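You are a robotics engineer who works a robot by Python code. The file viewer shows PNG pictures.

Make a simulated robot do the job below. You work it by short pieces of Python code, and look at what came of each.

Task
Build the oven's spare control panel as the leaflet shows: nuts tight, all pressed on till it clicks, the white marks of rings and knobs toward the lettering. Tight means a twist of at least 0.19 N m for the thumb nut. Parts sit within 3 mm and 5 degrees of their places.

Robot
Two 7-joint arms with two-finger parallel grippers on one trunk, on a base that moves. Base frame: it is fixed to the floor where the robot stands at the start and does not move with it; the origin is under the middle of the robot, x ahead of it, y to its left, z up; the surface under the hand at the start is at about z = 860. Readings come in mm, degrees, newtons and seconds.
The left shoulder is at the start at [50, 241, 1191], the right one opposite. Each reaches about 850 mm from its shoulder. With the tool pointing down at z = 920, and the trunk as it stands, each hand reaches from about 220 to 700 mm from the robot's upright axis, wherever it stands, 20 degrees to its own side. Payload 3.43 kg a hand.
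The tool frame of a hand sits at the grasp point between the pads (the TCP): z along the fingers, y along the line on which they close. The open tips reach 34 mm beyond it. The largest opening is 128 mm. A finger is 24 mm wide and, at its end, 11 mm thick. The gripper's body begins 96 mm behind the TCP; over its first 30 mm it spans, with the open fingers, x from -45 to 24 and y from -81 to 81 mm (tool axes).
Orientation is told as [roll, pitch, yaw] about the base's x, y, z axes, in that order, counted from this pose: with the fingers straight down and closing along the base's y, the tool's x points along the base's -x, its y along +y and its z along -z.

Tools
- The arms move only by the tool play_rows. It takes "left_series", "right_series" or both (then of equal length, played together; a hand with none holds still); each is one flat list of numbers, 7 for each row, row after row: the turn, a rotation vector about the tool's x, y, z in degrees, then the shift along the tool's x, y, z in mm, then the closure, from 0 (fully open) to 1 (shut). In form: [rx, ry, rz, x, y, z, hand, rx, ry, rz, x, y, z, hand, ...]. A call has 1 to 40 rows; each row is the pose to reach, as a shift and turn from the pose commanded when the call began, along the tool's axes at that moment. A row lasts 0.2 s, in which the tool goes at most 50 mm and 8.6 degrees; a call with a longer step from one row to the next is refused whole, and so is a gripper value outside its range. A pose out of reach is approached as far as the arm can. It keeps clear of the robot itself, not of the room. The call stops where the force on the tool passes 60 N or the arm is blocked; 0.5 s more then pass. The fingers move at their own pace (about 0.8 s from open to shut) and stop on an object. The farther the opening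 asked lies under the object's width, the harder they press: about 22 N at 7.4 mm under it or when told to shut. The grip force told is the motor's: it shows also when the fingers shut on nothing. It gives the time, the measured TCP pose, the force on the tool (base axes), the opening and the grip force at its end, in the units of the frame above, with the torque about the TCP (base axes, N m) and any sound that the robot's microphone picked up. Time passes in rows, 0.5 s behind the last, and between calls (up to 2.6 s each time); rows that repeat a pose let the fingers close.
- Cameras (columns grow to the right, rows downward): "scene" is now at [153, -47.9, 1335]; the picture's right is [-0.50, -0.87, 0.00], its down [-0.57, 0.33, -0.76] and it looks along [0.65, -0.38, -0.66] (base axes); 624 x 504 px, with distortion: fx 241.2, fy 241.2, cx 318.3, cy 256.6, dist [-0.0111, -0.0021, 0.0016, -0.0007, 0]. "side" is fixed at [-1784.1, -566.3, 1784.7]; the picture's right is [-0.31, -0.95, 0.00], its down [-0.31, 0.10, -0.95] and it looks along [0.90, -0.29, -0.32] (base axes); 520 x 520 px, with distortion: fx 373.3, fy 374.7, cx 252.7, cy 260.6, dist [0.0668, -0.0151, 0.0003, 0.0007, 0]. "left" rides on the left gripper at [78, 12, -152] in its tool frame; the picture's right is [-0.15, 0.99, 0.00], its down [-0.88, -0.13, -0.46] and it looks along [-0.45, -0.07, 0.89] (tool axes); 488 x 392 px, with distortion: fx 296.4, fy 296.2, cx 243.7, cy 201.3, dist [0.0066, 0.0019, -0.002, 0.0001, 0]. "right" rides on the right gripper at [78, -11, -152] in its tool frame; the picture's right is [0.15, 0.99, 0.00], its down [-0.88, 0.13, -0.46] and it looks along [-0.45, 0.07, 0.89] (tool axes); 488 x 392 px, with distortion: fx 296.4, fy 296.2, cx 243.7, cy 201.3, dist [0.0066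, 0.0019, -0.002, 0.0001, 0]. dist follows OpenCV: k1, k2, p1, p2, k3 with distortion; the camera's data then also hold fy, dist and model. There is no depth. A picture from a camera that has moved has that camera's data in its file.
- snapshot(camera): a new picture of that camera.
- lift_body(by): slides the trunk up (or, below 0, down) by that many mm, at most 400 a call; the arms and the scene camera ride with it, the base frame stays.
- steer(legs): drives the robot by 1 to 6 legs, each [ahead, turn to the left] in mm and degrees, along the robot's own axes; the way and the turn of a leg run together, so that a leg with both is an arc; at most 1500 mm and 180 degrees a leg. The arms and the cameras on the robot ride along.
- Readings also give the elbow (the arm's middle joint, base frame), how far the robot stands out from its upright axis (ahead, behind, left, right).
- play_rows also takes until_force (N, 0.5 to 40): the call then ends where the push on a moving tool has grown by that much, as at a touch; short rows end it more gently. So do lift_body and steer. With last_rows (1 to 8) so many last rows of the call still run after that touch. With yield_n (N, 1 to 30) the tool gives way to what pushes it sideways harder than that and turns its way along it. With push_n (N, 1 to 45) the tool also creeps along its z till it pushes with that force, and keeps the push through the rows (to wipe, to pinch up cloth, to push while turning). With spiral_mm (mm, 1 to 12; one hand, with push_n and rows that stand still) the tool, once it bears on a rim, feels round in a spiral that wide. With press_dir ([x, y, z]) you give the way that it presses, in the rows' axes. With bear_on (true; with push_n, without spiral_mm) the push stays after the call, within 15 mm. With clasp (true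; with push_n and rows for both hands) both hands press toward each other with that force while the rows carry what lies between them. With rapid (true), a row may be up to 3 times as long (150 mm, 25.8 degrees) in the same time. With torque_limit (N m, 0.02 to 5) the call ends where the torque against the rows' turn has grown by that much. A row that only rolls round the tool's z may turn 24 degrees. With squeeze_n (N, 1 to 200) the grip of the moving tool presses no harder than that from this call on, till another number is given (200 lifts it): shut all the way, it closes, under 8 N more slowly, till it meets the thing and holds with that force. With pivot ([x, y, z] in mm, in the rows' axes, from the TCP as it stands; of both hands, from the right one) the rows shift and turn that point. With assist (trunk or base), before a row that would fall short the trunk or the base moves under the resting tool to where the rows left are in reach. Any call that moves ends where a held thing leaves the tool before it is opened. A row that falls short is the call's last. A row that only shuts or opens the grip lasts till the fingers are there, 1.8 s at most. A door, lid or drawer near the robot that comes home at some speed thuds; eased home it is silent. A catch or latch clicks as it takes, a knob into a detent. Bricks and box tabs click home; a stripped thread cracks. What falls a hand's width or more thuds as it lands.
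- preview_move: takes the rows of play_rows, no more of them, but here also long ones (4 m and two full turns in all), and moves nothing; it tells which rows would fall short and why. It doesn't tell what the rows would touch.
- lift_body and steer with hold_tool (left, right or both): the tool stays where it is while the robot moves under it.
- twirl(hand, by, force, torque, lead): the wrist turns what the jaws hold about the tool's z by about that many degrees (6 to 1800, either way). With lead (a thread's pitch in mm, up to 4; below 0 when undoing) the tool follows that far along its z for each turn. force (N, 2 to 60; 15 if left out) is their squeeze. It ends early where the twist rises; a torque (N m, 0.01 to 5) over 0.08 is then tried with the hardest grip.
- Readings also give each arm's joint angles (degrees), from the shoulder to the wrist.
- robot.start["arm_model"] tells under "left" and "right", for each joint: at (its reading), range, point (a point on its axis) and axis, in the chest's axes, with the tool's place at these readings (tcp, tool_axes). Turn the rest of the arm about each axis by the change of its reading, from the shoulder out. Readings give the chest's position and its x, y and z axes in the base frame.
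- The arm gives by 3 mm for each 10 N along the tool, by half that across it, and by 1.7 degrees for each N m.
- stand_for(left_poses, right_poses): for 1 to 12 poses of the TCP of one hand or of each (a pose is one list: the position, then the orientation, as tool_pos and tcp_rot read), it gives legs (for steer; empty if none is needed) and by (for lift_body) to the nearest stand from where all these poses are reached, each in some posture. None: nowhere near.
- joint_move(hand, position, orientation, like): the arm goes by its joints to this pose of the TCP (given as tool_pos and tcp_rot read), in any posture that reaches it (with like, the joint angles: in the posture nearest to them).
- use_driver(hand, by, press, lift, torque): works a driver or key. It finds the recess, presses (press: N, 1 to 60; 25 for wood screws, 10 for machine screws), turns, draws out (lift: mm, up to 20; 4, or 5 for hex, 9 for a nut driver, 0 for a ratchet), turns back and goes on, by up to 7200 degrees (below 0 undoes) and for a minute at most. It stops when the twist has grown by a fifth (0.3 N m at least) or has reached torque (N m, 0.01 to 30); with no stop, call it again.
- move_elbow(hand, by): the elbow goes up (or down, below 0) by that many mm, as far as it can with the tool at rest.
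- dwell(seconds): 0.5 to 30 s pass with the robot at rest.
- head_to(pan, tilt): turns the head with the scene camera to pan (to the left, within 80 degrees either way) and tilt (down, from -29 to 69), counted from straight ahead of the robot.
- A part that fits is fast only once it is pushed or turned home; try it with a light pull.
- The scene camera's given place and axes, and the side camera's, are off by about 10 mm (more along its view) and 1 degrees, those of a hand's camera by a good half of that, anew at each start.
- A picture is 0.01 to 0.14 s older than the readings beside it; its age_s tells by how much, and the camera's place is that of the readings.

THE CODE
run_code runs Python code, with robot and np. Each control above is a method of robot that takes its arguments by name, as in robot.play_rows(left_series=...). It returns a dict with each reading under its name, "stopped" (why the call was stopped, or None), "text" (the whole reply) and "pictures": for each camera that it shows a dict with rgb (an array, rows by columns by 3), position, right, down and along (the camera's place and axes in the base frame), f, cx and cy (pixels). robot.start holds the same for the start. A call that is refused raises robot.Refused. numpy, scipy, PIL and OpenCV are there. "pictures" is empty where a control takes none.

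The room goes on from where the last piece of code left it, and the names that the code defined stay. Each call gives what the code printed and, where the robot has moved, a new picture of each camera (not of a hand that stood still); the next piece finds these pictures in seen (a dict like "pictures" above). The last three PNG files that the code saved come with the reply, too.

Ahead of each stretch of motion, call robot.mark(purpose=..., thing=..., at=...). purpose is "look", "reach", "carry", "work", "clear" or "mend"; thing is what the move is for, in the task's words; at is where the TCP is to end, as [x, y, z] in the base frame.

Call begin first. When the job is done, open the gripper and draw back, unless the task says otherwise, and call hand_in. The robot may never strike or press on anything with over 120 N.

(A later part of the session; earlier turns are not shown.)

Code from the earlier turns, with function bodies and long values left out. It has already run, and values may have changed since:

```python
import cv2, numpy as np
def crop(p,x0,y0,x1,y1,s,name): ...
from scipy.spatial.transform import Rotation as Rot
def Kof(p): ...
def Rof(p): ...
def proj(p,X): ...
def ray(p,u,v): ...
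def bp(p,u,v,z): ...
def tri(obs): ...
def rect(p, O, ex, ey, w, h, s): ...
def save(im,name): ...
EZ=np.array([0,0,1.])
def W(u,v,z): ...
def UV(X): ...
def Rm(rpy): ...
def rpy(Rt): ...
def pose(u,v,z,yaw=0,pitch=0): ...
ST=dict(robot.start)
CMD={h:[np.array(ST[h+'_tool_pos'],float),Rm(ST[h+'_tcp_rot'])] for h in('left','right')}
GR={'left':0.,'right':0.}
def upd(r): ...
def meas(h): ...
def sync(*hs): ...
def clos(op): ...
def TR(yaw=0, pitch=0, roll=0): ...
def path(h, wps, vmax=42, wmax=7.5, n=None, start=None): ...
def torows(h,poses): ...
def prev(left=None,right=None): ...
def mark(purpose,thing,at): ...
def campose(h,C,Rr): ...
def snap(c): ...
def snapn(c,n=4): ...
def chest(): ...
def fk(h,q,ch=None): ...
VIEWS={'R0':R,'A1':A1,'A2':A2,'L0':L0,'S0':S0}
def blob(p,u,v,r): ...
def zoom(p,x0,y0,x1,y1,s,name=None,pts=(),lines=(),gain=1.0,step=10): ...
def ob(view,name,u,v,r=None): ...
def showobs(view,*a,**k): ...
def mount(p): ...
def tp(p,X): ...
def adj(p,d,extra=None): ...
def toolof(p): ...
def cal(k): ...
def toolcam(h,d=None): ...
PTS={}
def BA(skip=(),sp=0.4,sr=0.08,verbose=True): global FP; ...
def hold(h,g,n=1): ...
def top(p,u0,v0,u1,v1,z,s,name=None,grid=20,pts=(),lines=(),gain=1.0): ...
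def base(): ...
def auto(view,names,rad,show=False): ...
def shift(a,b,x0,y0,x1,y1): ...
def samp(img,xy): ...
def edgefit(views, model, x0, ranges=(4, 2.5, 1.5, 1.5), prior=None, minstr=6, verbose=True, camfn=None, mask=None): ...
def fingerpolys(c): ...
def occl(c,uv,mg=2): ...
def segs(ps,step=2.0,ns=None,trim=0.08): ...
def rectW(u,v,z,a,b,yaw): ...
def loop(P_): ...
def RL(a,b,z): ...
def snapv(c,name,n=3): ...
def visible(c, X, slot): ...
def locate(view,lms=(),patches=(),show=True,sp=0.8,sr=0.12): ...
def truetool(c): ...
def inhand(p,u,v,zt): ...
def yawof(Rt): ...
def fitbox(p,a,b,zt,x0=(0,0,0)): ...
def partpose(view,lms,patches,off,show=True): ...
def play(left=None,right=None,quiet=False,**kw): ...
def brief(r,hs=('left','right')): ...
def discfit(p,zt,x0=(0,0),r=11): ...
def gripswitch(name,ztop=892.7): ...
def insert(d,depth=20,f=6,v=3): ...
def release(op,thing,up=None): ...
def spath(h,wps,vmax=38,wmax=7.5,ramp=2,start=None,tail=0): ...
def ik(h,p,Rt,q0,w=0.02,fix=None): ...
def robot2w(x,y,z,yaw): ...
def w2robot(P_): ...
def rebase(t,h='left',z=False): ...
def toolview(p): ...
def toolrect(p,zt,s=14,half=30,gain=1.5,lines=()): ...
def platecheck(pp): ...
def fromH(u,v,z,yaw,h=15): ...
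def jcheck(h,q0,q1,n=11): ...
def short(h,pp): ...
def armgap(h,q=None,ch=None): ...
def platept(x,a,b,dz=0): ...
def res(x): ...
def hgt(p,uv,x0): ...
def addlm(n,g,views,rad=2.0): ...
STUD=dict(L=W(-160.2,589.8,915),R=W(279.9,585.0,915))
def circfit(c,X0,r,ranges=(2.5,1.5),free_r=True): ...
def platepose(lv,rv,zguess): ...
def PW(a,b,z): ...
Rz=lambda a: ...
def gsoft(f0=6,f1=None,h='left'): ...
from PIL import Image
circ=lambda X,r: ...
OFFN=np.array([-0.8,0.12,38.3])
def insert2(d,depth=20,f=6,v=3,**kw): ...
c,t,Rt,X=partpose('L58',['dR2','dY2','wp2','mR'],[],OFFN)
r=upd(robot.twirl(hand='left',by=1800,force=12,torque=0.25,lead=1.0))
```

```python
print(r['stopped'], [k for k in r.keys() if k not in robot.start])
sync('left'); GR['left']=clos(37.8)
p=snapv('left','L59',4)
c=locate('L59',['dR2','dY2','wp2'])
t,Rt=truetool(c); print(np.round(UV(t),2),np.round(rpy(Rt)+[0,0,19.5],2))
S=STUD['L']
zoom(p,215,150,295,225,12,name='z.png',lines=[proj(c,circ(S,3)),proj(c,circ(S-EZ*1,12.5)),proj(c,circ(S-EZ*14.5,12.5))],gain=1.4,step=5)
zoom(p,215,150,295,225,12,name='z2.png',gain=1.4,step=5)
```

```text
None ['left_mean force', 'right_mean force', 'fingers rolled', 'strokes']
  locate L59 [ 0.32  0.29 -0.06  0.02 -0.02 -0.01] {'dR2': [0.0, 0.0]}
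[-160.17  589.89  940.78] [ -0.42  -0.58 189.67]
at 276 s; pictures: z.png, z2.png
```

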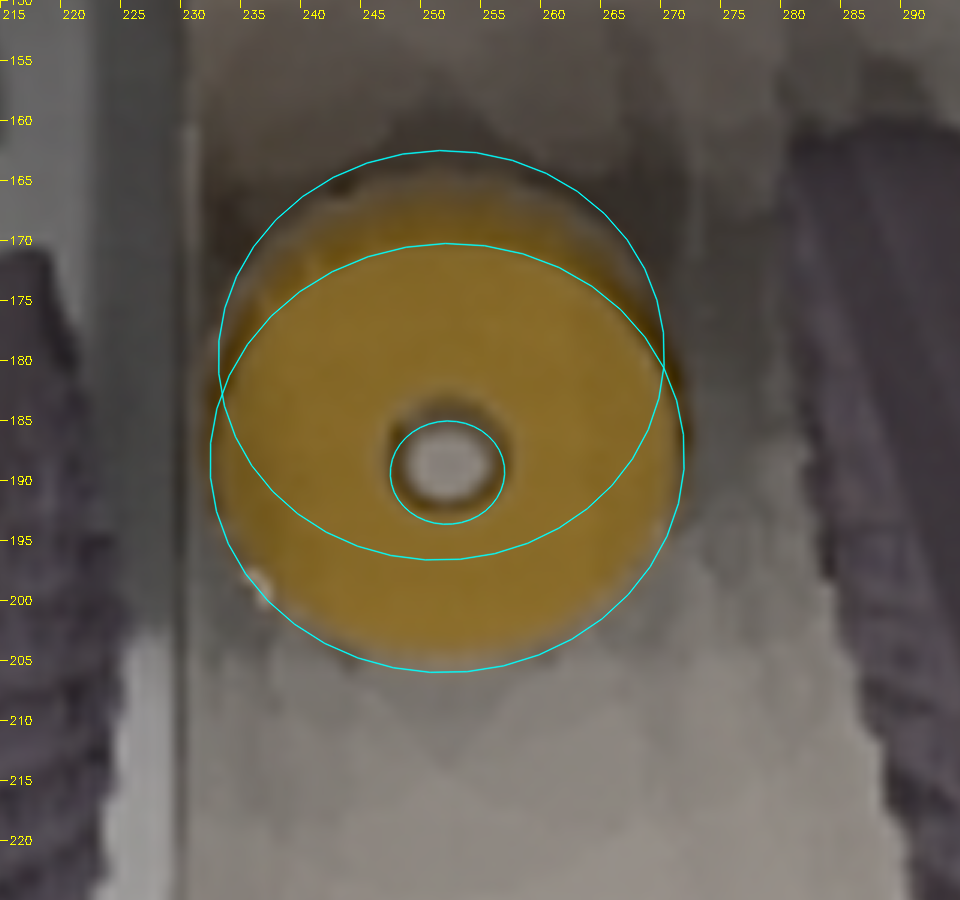

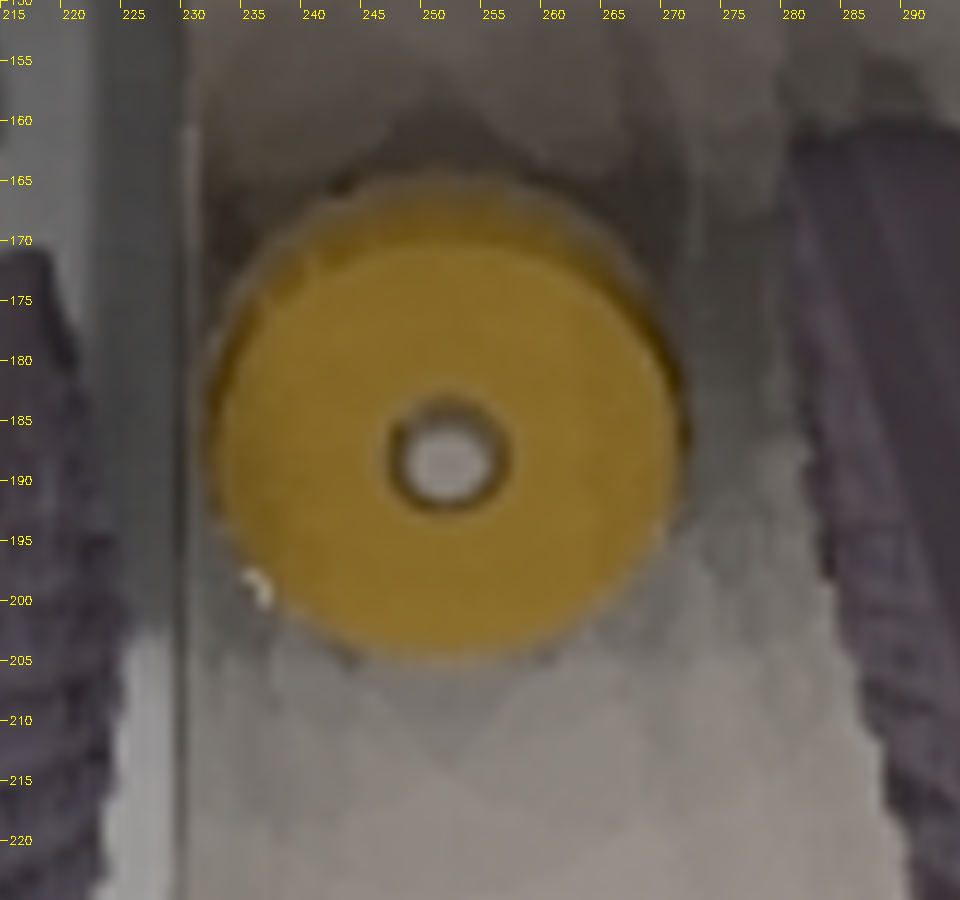

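```python
r=upd(robot.twirl(hand='left',by=900,force=12,torque=0.25,lead=1.0))
print(r['stopped']); print('\n'.join(l for l in r['text'].split('\n') if not l.startswith('right')))
```

```text
the twist at the wrist rose to the torque asked for
time: 321.3
left_tool_pos: [608.4, -46.4, 941.1]
left_tcp_rot: [-0.6, 0.1, -165.5]
left_wrist_force: [0.5, 0.7, 0.5]
left_mean force: [0.07, -0.2, -0.1]
left_moment: [-0.02, -0.04, 0.03]
left_opening: 37.4
left_grip_force: 0.0
left_joint angles: [65.4, 39.2, -51.4, 76.1, 64.9, -106.3, -132.2]
left_elbow: [352.1, 96.6, 1101.6]
trunk travel left (down, up): [-366.0, 35.0]
robot x, y, heading: [25.7, -297.8, -6.3]
stands out: [648.0, 280.0, 498.0, 540.0]
chest position: [28.4, -294.1, 1194.2]
chest axes: [[0.9936, -0.1127, 0.0], [0.1127, 0.9936, 0.0], [0.0, 0.0, 1.0]]
head pan, tilt: [15.1, 52.0]
fingers rolled: 510.0
strokes: 5
stopped: the twist at the wrist rose to the torque asked for
at 321 s; pictures: scene, left, side
```

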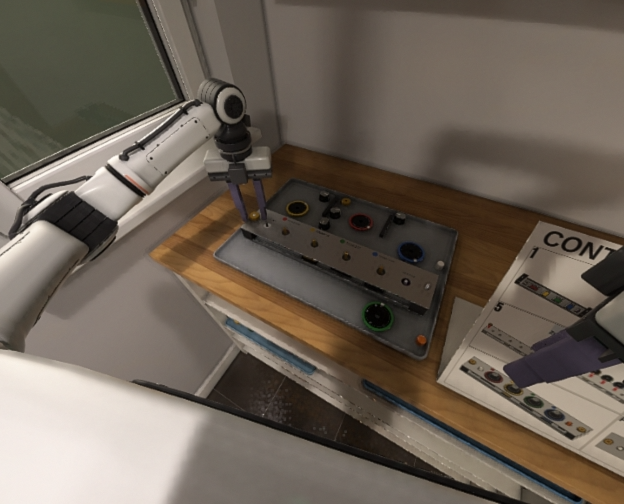

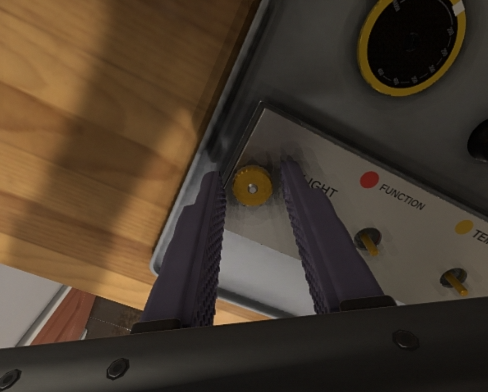

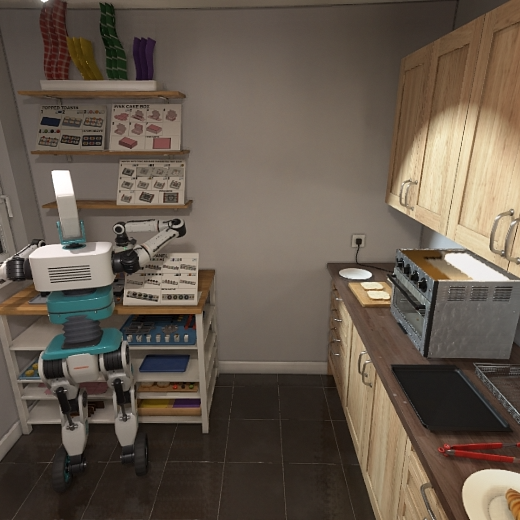

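```python
sync('left'); GR['left']=clos(37.4)
p=snapv('left','L60',4); c=locate('L60',['dR2','dY2','mY'])
t,Rt=truetool(c); print(np.round(UV(t),2),np.round(rpy(Rt)+[0,0,19.5],2))
ps=snapv('scene','S8',4); cs=cal('S8')
def boxl(t,Rt,x0,x1,y0,y1,z0,z1):
    P=lambda x,y,z:t+Rt@np.array([x,y,z])
    L=[[P(x0,y0,z),P(x1,y0,z),P(x1,y1,z),P(x0,y1,z),P(x0,y0,z)] for z in (z0,z1)]
    L+=[[P(x,y,z0),P(x,y,z1)] for x in (x0,x1) for y in (y0,y1)]
    return [np.array(l) for l in L]
Ls=boxl(t,Rt,-45,24,-81,81,-126,-96)
zoom(ps,180,70,300,230,6,name='z.png',lines=[proj(cs,l) for l in Ls],gain=1.2)
LE=np.array([W(347,432,860),W(347,581,1125),W(765,581,1125)])
zoom(ps,400,190,624,420,4,name='z2.png',lines=[proj(cs,np.array([LE[0]*(1-s)+LE[1]*s for s in np.linspace(0,1,10)]+[LE[1]*(1-s)+LE[2]*s for s in np.linspace(0,.3,5)]))],gain=1.2)
print([ (k,v['cam']) for k,v in VIEWS.items()])
```

```text
locate L60 [ 1.68 -0.61  1.02 -0.06 -0.02 -0.07] {'dR2': [-0.0, -0.2], 'dY2': [-0.1, -0.2], 'mY': [0.2, 0.3]}
[-159.19  589.52  939.  ] [-5.9000e-01  1.0000e-01 -1.4587e+02]
[('R0', 'right'), ('A1', 'right'), ('A2', 'right'), ('L0', 'left'), ('S0', 'scene'), ('R1', 'right'), ('R2', 'right'), ('L1', 'left'), ('R3', 'right'), ('R4', 'right'), ('L2', 'left'), ('S2', 'scene'), ('R5', 'right'), ('L3', 'left'), ('L4', 'left'), ('S3', 'scene'), ('L5', 'left'), ('L6', 'left'), ('L7', 'left'), ('L8', 'left'), ('L9', 'left'), ('L10', 'left'), ('L11', 'left'), ('L12', 'left'), ('L13', 'left'), ('L14', 'left'), ('L15', 'left'), ('L16', 'left'), ('S4', 'scene'), ('L17', 'left'), ('L18', 'left'), ('L19', 'left'), ('L20', 'left'), ('L21', 'left'), ('L22', 'left'), ('L23', 'left'), ('L24', 'left'), ('L25', 'left'), ('L26', 'left'), ('L27', 'left'), ('L28', 'left'), ('L29', 'left'), ('L30', 'left'), ('L31', 'left'),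 ('L32', 'left'), ('L33', 'left'), ('L34', 'left'), ('L35', 'left'), ('L36', 'left'), ('L37', 'left'), ('L38', 'left'), ('L39', 'left'), ('L40', 'left'), ('L41', 'left'), ('L42', 'left'), ('L43', 'left'), ('L44', 'left'), ('L45', 'left'), ('L46', 'left'), ('L47', 'left'), ('R6', 'right'), ('R7', 'right'), ('L48', 'left'), ('R8', 'right'), ('L49', 'left'), ('S5', 'scene'), ('R9', 'right'), ('L50', 'left'), ('R10', 'right'), ('L51', 'left'), ('S6', 'scene'), ('L52', 'left'), ('S7', 'scene'), ('L53', 'left'), ('L54', 'left'), ('L55', 'left'), ('L56', 'left'), ('L57', 'left'), ('L58', 'left'), ('L59', 'left'), ('L60', 'left'), ('S8', 'scene')]
at 321 s; pictures: z.png, z2.png
```

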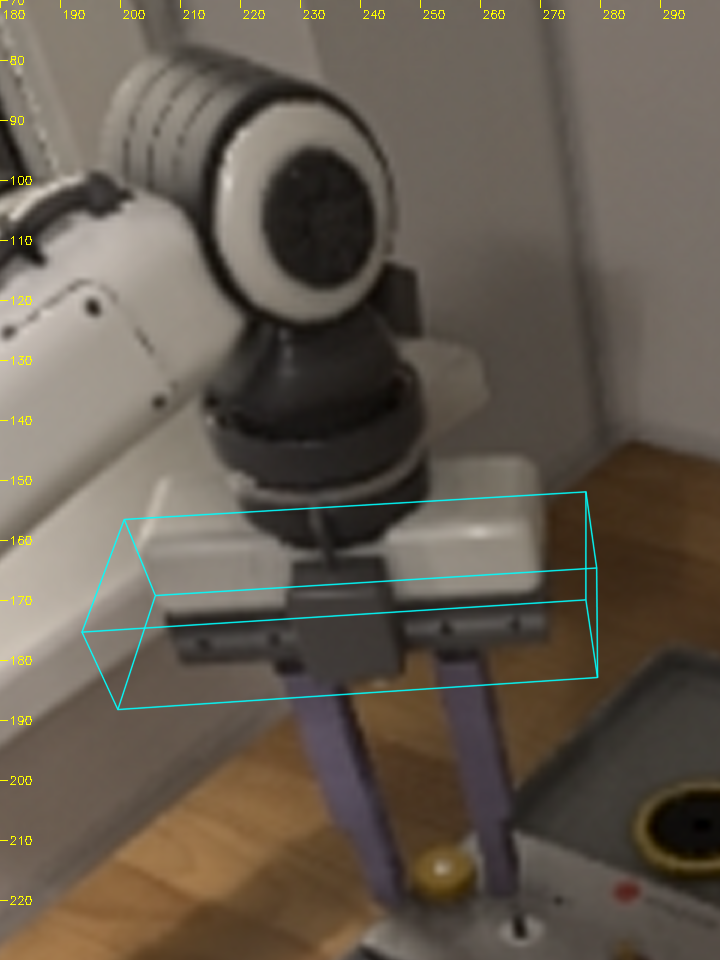

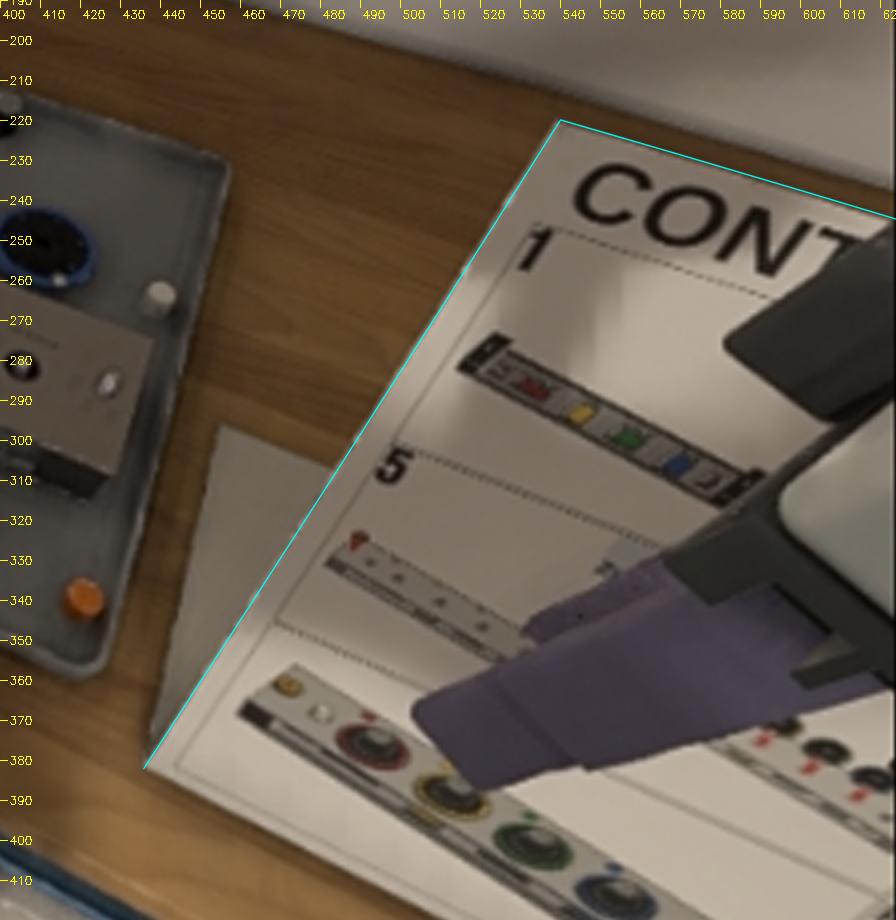

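```python
p0,R0_=CMD['left']
mark('clear','thumb nut',p0+EZ*62)
r=play(left=spath('left',[(p0+EZ*62,TR(-146),GR['left'])],vmax=25),quiet=True)
bu=W(272.1,123.6,0); pe=bu+Rot.from_euler('z',-30,degrees=True).apply(CMD['left'][0]-bu)
mark('reach','second thumb nut',pe)
r=upd(robot.steer(legs=[[0,-30]])); sync(); brief(r); print(base())
p=snapv('left','L61',4); ps=snapv('scene','S9',3)
Image.fromarray(p['rgb']).resize((976,784),Image.LANCZOS).save('l.png')
```

```text
t 324.9 stopped: None
  left uvz [ 131.2  741.4 1002.2] rpy [-1.000e-01 -1.000e-01  1.839e+02] err [0. 0. 0.] F [-0.5  0.9 -0.4] M [ 0.03  0.01 -0.03] op 37.4 gf 0.0
    q [79, 42, -64, 75, 77, -106, -130] elbow [ -64.  530. 1159.]
  right uvz [ 524.   335.9 1074.5] rpy [ 0.2 -0.2 25.1] err [0. 0. 0.] F [-0.6  0.6 -0.7] M [-0.    0.01  0.  ] op 39.7 gf 0.0
    q [126, 53, -99, 137, 119, -88, 40] elbow [ 784.  192. 1311.]
(array([267.3, 124.8]), -17.0)
at 325 s; pictures: scene, right, left, side, l.png
```

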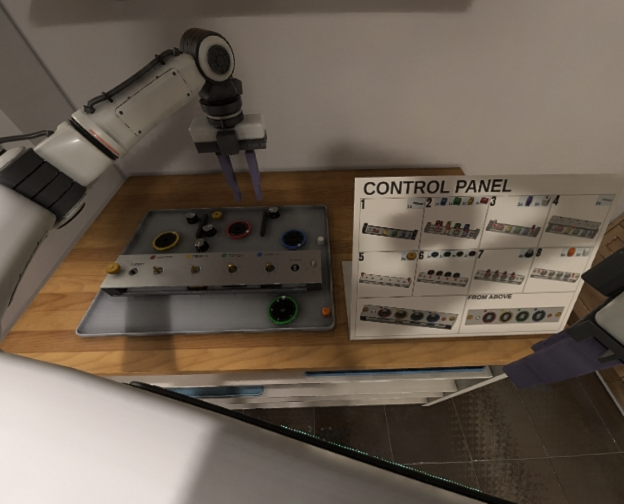

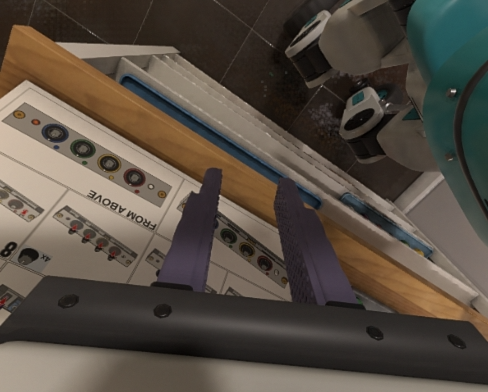

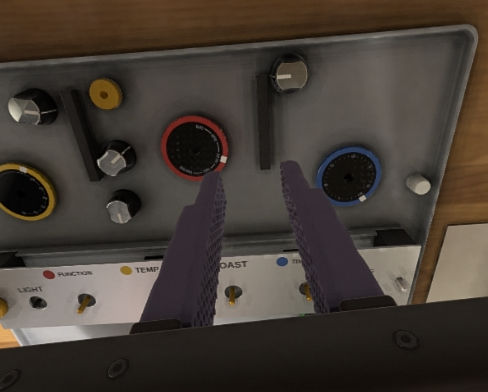

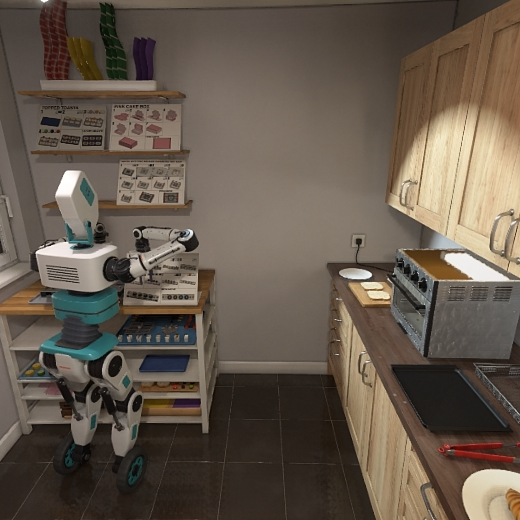

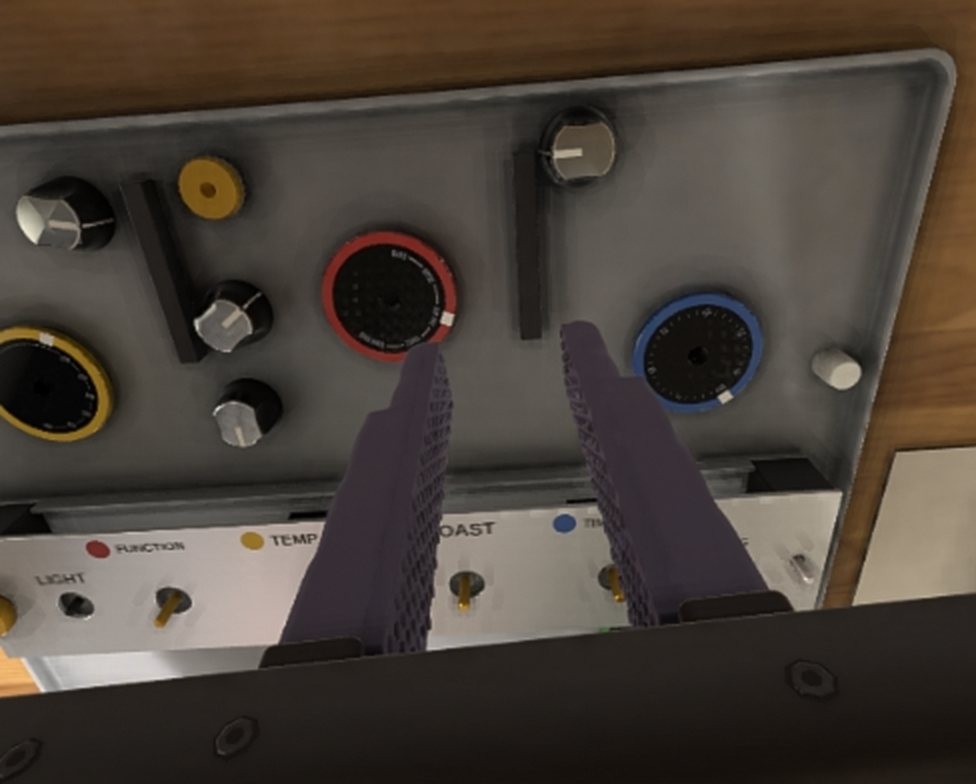

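```python
c=locate('L61',['mR','mB','mY','nutB','dR2','dY2'])
t,Rt=truetool(c); print(np.round(UV(t),2),np.round(rpy(Rt)+[0,0,19.5],2))
top(c,-90,660,130,830,872,5,name='z.png',gain=1.6)
top(c,110,660,330,830,872,5,name='z2.png',gain=1.6)
zoom(VIEWS['S9'],345,170,624,345,4,name='z3.png')
```

```text
locate L61 [ 0.02 -0.04  0.99 -0.2  -0.05 -0.01] {'mR': [0.2, -0.0], 'mB': [-0.2, 0.3], 'mY': [-0.5, -0.2], 'nutB': [-0.4, 0.3], 'dR2': [0.4, -0.4], 'dY2': [0.7, -0.0]}
[ 130.69  740.55 1002.51] [7.0000e-02 6.0000e-02 1.8389e+02]
at 325 s; pictures: z.png, z2.png, z3.png
```

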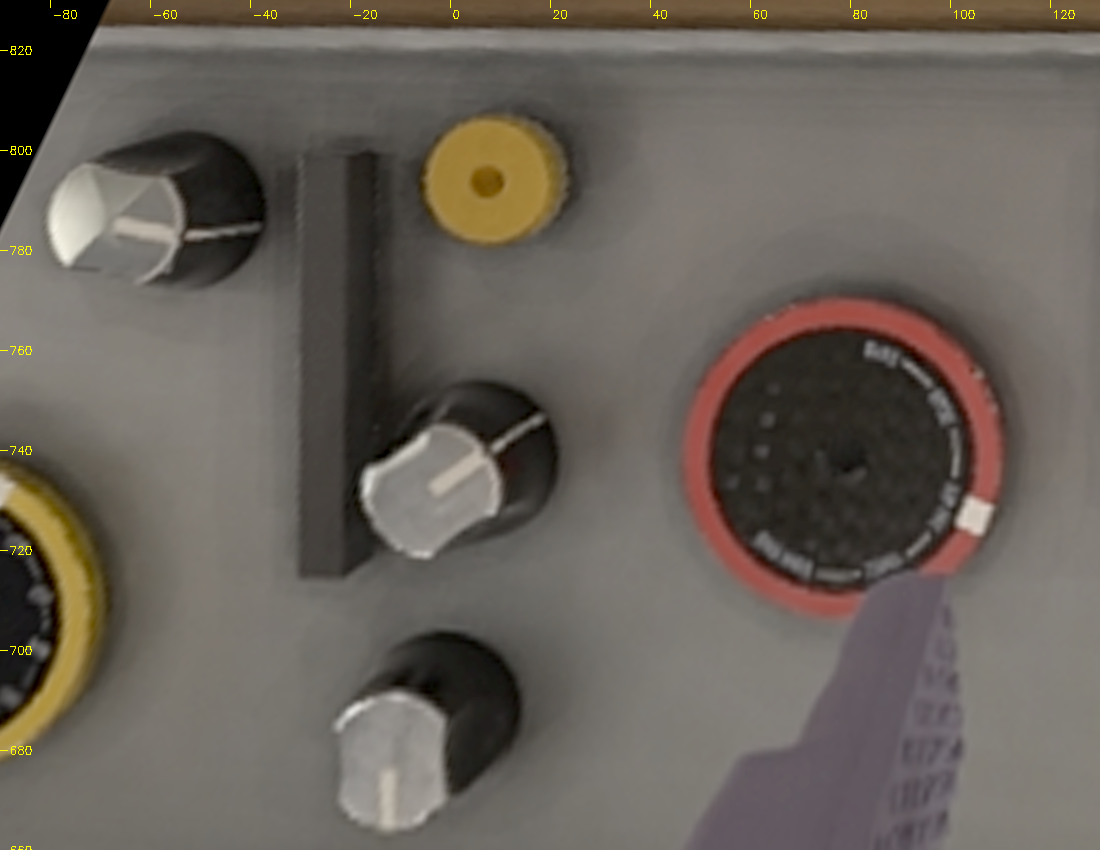

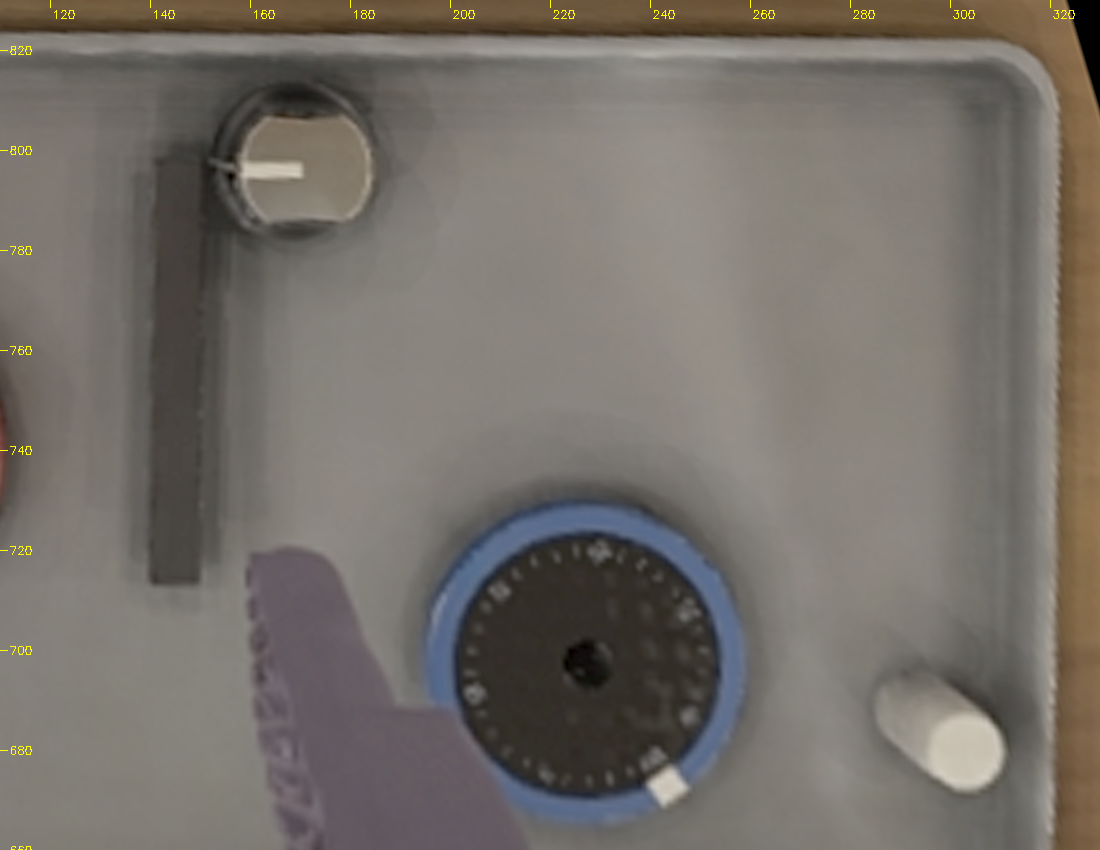

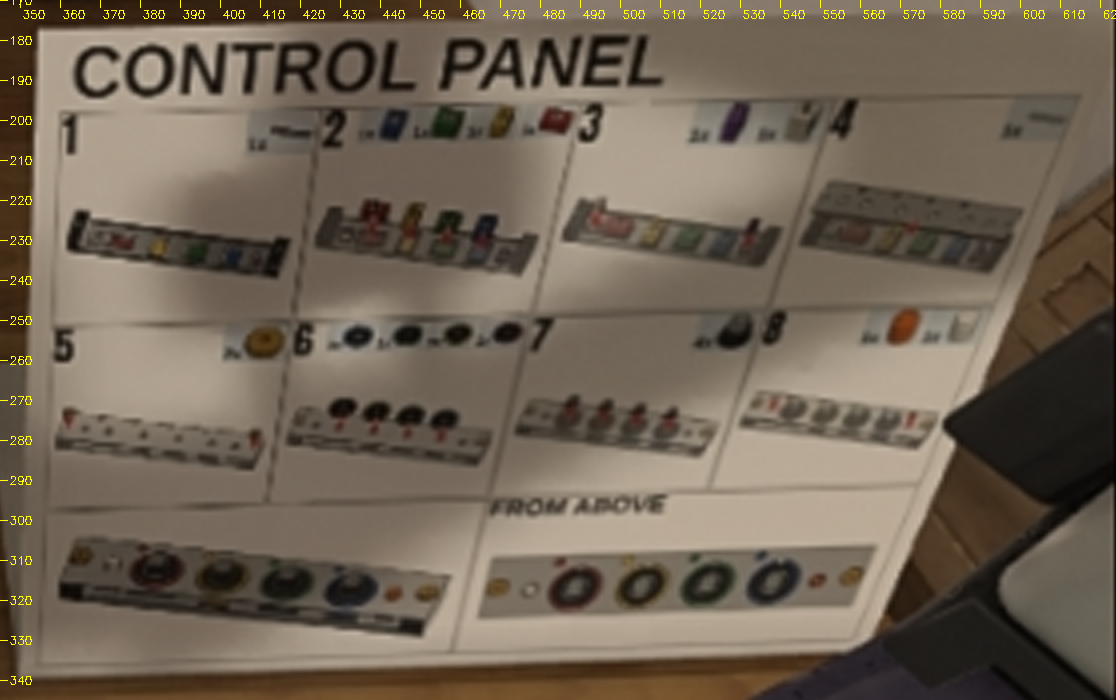

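```python
addlm('nutB',PTS['nutB'],['L61'],2.8)
nb=PTS['nutB']; Rg=TR(181)
tgt=np.array([nb[0],nb[1],917.])
pp=spath('left',[(W(40,783,975),Rg,clos(31)),(tgt+EZ*22,Rg,clos(31)),(tgt,Rg,clos(31))],vmax=30,tail=1)
print(short('left',pp))
mark('reach','second thumb nut',tgt-EZ*17)
r=play(left=pp,squeeze_n=7)
p=snapv('left','L62',4); c=locate('L62',['nutB','mR','mY','dR2','dY2'])
t,Rt=truetool(c); print(np.round(UV(t),2),np.round(rpy(Rt)+[0,0,19.5],2),np.round(UV(nb-t),2))
```

```text
nutB [[9.07, 793.99]]
(9, 'every row is in reach')
t 327.3 stopped: None
  left uvz [  8.7 793.8 919.9] rpy [  0.    0.2 181. ] err [-0.4 -0.2  2.9] F [ 0.1 -0.6 -0.3] M [ 0.02  0.02 -0.02] op 31.4 gf 0.0
    q [72, 48, -64, 58, 73, -94, -156] elbow [ -95.  511. 1135.]
  locate L62 [ 1.27 -0.05  0.2  -0.05 -0.08 -0.04] {'nutB': [0.2, 0.4], 'mR': [0.1, -0.2], 'mY': [-0.1, -0.3]}
[  7.61 793.39 918.28] [2.00e-02 2.40e-01 1.81e+02] [  1.46   0.6  -42.56]
at 327 s; pictures: scene, left, side
```

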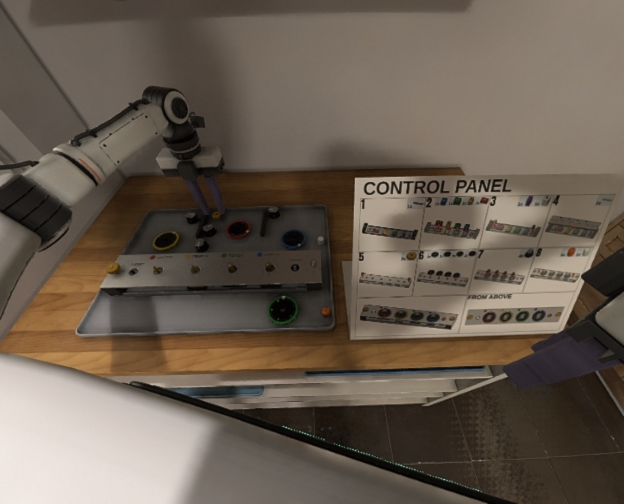

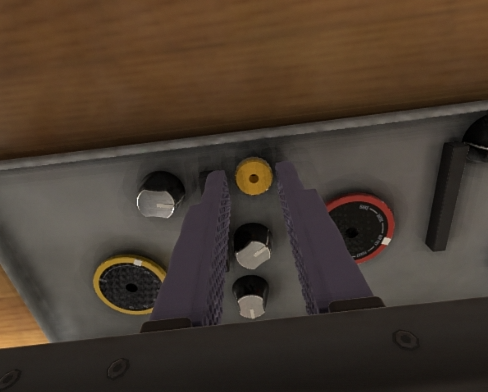

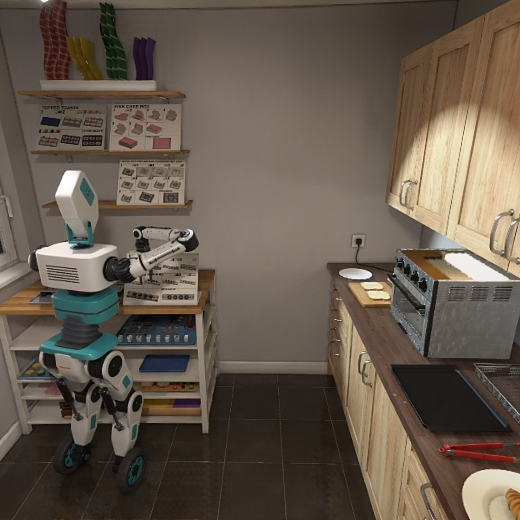

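```python
x=discfit(p,42.6,(0.6,-1.4),12.3); print(x)
d=UV(Rt@np.array([x[0],x[1],0])); print(d)
p1=CMD['left'][0]+W(d[0]*0.9,d[1]*0.6,0); p2=p1.copy(); p2[2]=899.6
r=play(left=path('left',[(p1-EZ*4,None),(p2,None)],vmax=5),until_force=6)
if not r['stopped']:
    gsoft(7)
p=snapv('left','L63',4); c=locate('L63',['mR','mY'])
t,Rt=truetool(c); print(np.round(UV(t),2)); zt=t[2]-875.5; x=discfit(p,zt,(0,0),12.3); print(zt,x)
zoom(p,210,150,300,230,8,name='z.png',gain=1.3)
```

```text
edgefit n 46 of 48 med 0.12 inl 1.0
[ 0.51031758  1.42891486 12.16757271]
[1.41979615 0.5351576  0.002633  ]
t 328.7 stopped: None
  left uvz [  9.4 795.7 900.1] rpy [  0.    0.2 181. ] err [-0.9  1.4  0.5] F [-0.6  0.9  0.1] M [ 0.02 -0.02 -0.02] op 31.4 gf 0.1
    q [71, 47, -64, 57, 72, -92, -156] elbow [ -90.  512. 1128.]
opening 25.6 grip 5.9
  locate L63 [ 1.22 -0.27 -0.28 -0.02 -0.13 -0.04] {'mR': [0.1, 0.1], 'mY': [0.0, -0.1]}
[  9.88 795.17 899.94]
  edgefit n 48 of 48 med 0.18 inl 1.0
24.44475855618839 [-0.721259    0.11415451 12.20511157]
at 330 s; pictures: scene, left, side, z.png
```

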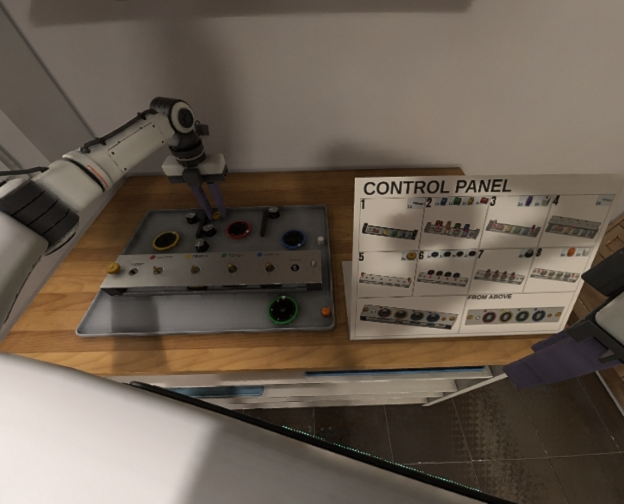

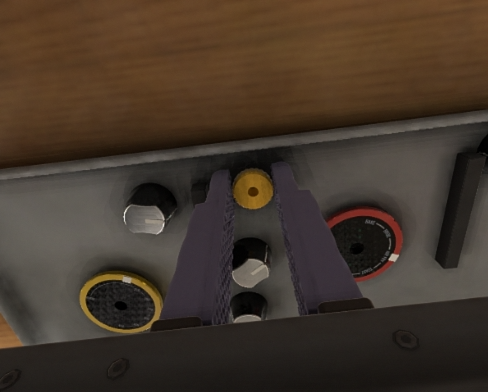

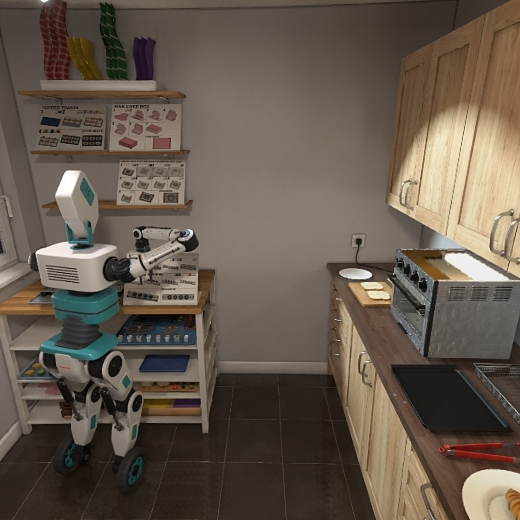

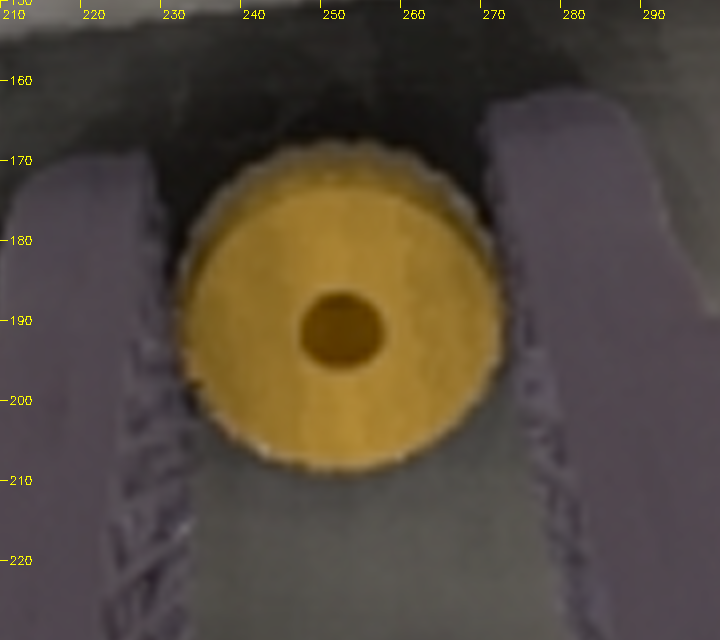

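```python
OFFN=np.array([-0.72,0.11,37.1]); Rs=TR(-60)
tgt=STUD['R']-Rs@OFFN+EZ*31
p0=CMD['left'][0]
wps=[(p0+EZ*35,Rg,1.0),(W(40,775,975),TR(200),1.0),(W(130,700,992),TR(245),1.0),(W(225,622,995),TR(288),1.0),(W(268,594,990),Rs,1.0),(tgt,Rs,1.0)]
pp=spath('left',wps,vmax=36,wmax=8.2,tail=1)
print(short('left',pp))
def bodygap(t,Rt):
    # least distance from the leaflet (edge and face) to the gripper's body, rear box, camera and wrist ring
    s=np.linspace(0,1,40); Ps=np.array([W(u,432+149*a,860+265*a) for a in s for u in (347,357,372,392)])
    Q=(Ps-t)@Rt; out=[]
    for lo,hi in (([-24,-66,-142],[24,66,-96]),([-46,-19,-135],[-24,19,-96]),([30,-15,-190],[105,38,-128]),([-12,-35,-96],[12,35,35])):
        out.append(np.linalg.norm(np.maximum(0,np.maximum(np.array(lo)-Q,Q-np.array(hi))),axis=1).min())
    m=(Q[:,2]<-142)&(Q[:,2]>-290); out.append((np.hypot(Q[m,0],Q[m,1]).min()-46) if m.any() else 99)
    return np.round(out).astype(int).tolist()
print([min(bodygap(a,b)) for a,b,g in pp])
for y in (-50,-57,-90,-117,-150,-172,-180): print(y,bodygap(STUD['R']+EZ*24,TR(y)))
q,e=ik('left',tgt,Rs,ST['left_joint angles']); print(np.round(q),e,armgap('left',q))
```

```text
(19, 'every row is in reach')
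[338, 334, 325, 310, 299, 99, 99, 99, 99, 99, 99, 99, 99, 99, 85, 50, 28, 21, 19]
-50 [6, 45, 80, 47, 21]
-57 [11, 41, 84, 47, 21]
-90 [43, 24, 97, 58, 21]
-117 [47, 28, 92, 70, 21]
-150 [31, 28, 69, 62, 21]
-172 [12, 42, 52, 52, 21]
-180 [4, 48, 45, 49, 21]
[  68.   27.  -58.  103.   75. -114.   24.] 0.03369993649081507 68
at 330 s; pictures: scene, side
```

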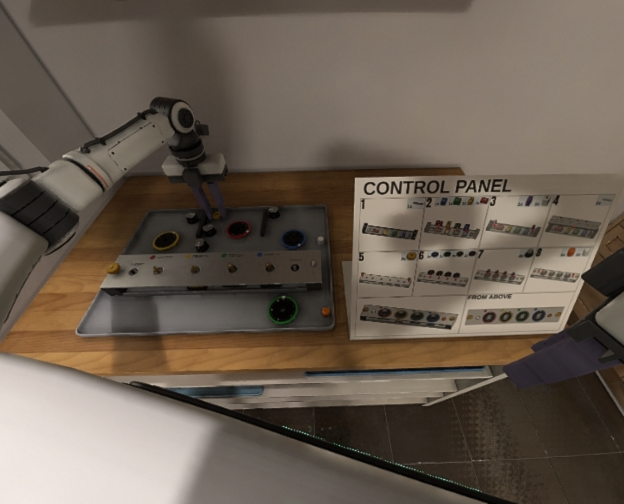

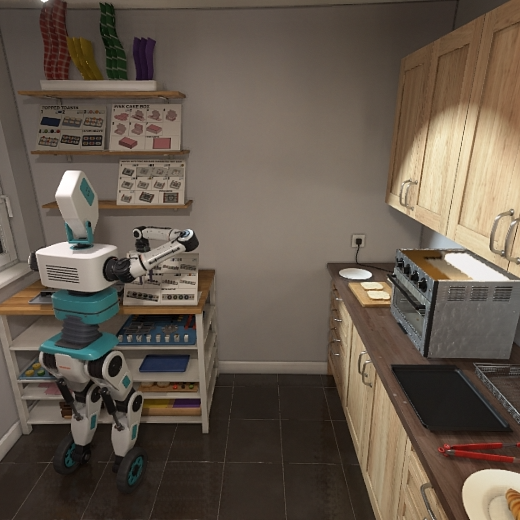

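```python
Rs=TR(-62); tgt=STUD['R']-Rs@OFFN+EZ*31
wps=[(p0+EZ*35,Rg,1.0),(W(40,775,975),TR(200),1.0),(W(130,700,990),TR(245),1.0),(W(225,622,992),TR(288),1.0),(W(266,595,987),Rs,1.0),(tgt,Rs,1.0)]
pp=spath('left',wps,vmax=36,wmax=8.2,ramp=3,tail=1)
mark('carry','second thumb nut',STUD['R']-Rs@OFFN)
r=play(left=pp)
p=snapv('left','L64',4); ps=snapv('scene','S10',3)
c=locate('L64',['mB','wcap'])
t,Rt=truetool(c); print(np.round(UV(t),2),np.round(rpy(Rt)+[0,0,19.5],2))
S=STUD['R']
zoom(p,226,140,276,190,18,name='z.png',lines=[proj(c,circ(S,3)),proj(c,circ(S-EZ*14.5,3)),proj(c,circ(S-EZ*14.5,4))],gain=1.4,step=2)
zoom(ps,250,60,420,300,4,name='z2.png')
Image.fromarray(p['rgb']).resize((976,784),Image.LANCZOS).save('l.png')
```

```text
t 334.0 stopped: None
  left uvz [278.5 583.8 984.1] rpy [ -0.3  -0.1 -62. ] err [-0.8 -0.8  1. ] F [-0.1  0.9 -0.8] M [ 0.03 -0.02  0.02] op 25.6 gf 6.1
    q [83, 33, -76, 103, 86, -101, 24] elbow [ -16.  544. 1164.]
  locate L64 [ 0.12  0.46  0.22  0.03  0.01 -0.05] {'mB': [0.3, 0.3], 'wcap': [-0.2, -0.3]}
[277.63 584.62 984.36] [ -0.22  -0.3  -61.93]
at 334 s; pictures: scene, left, side, z.png, z2.png, l.png
```

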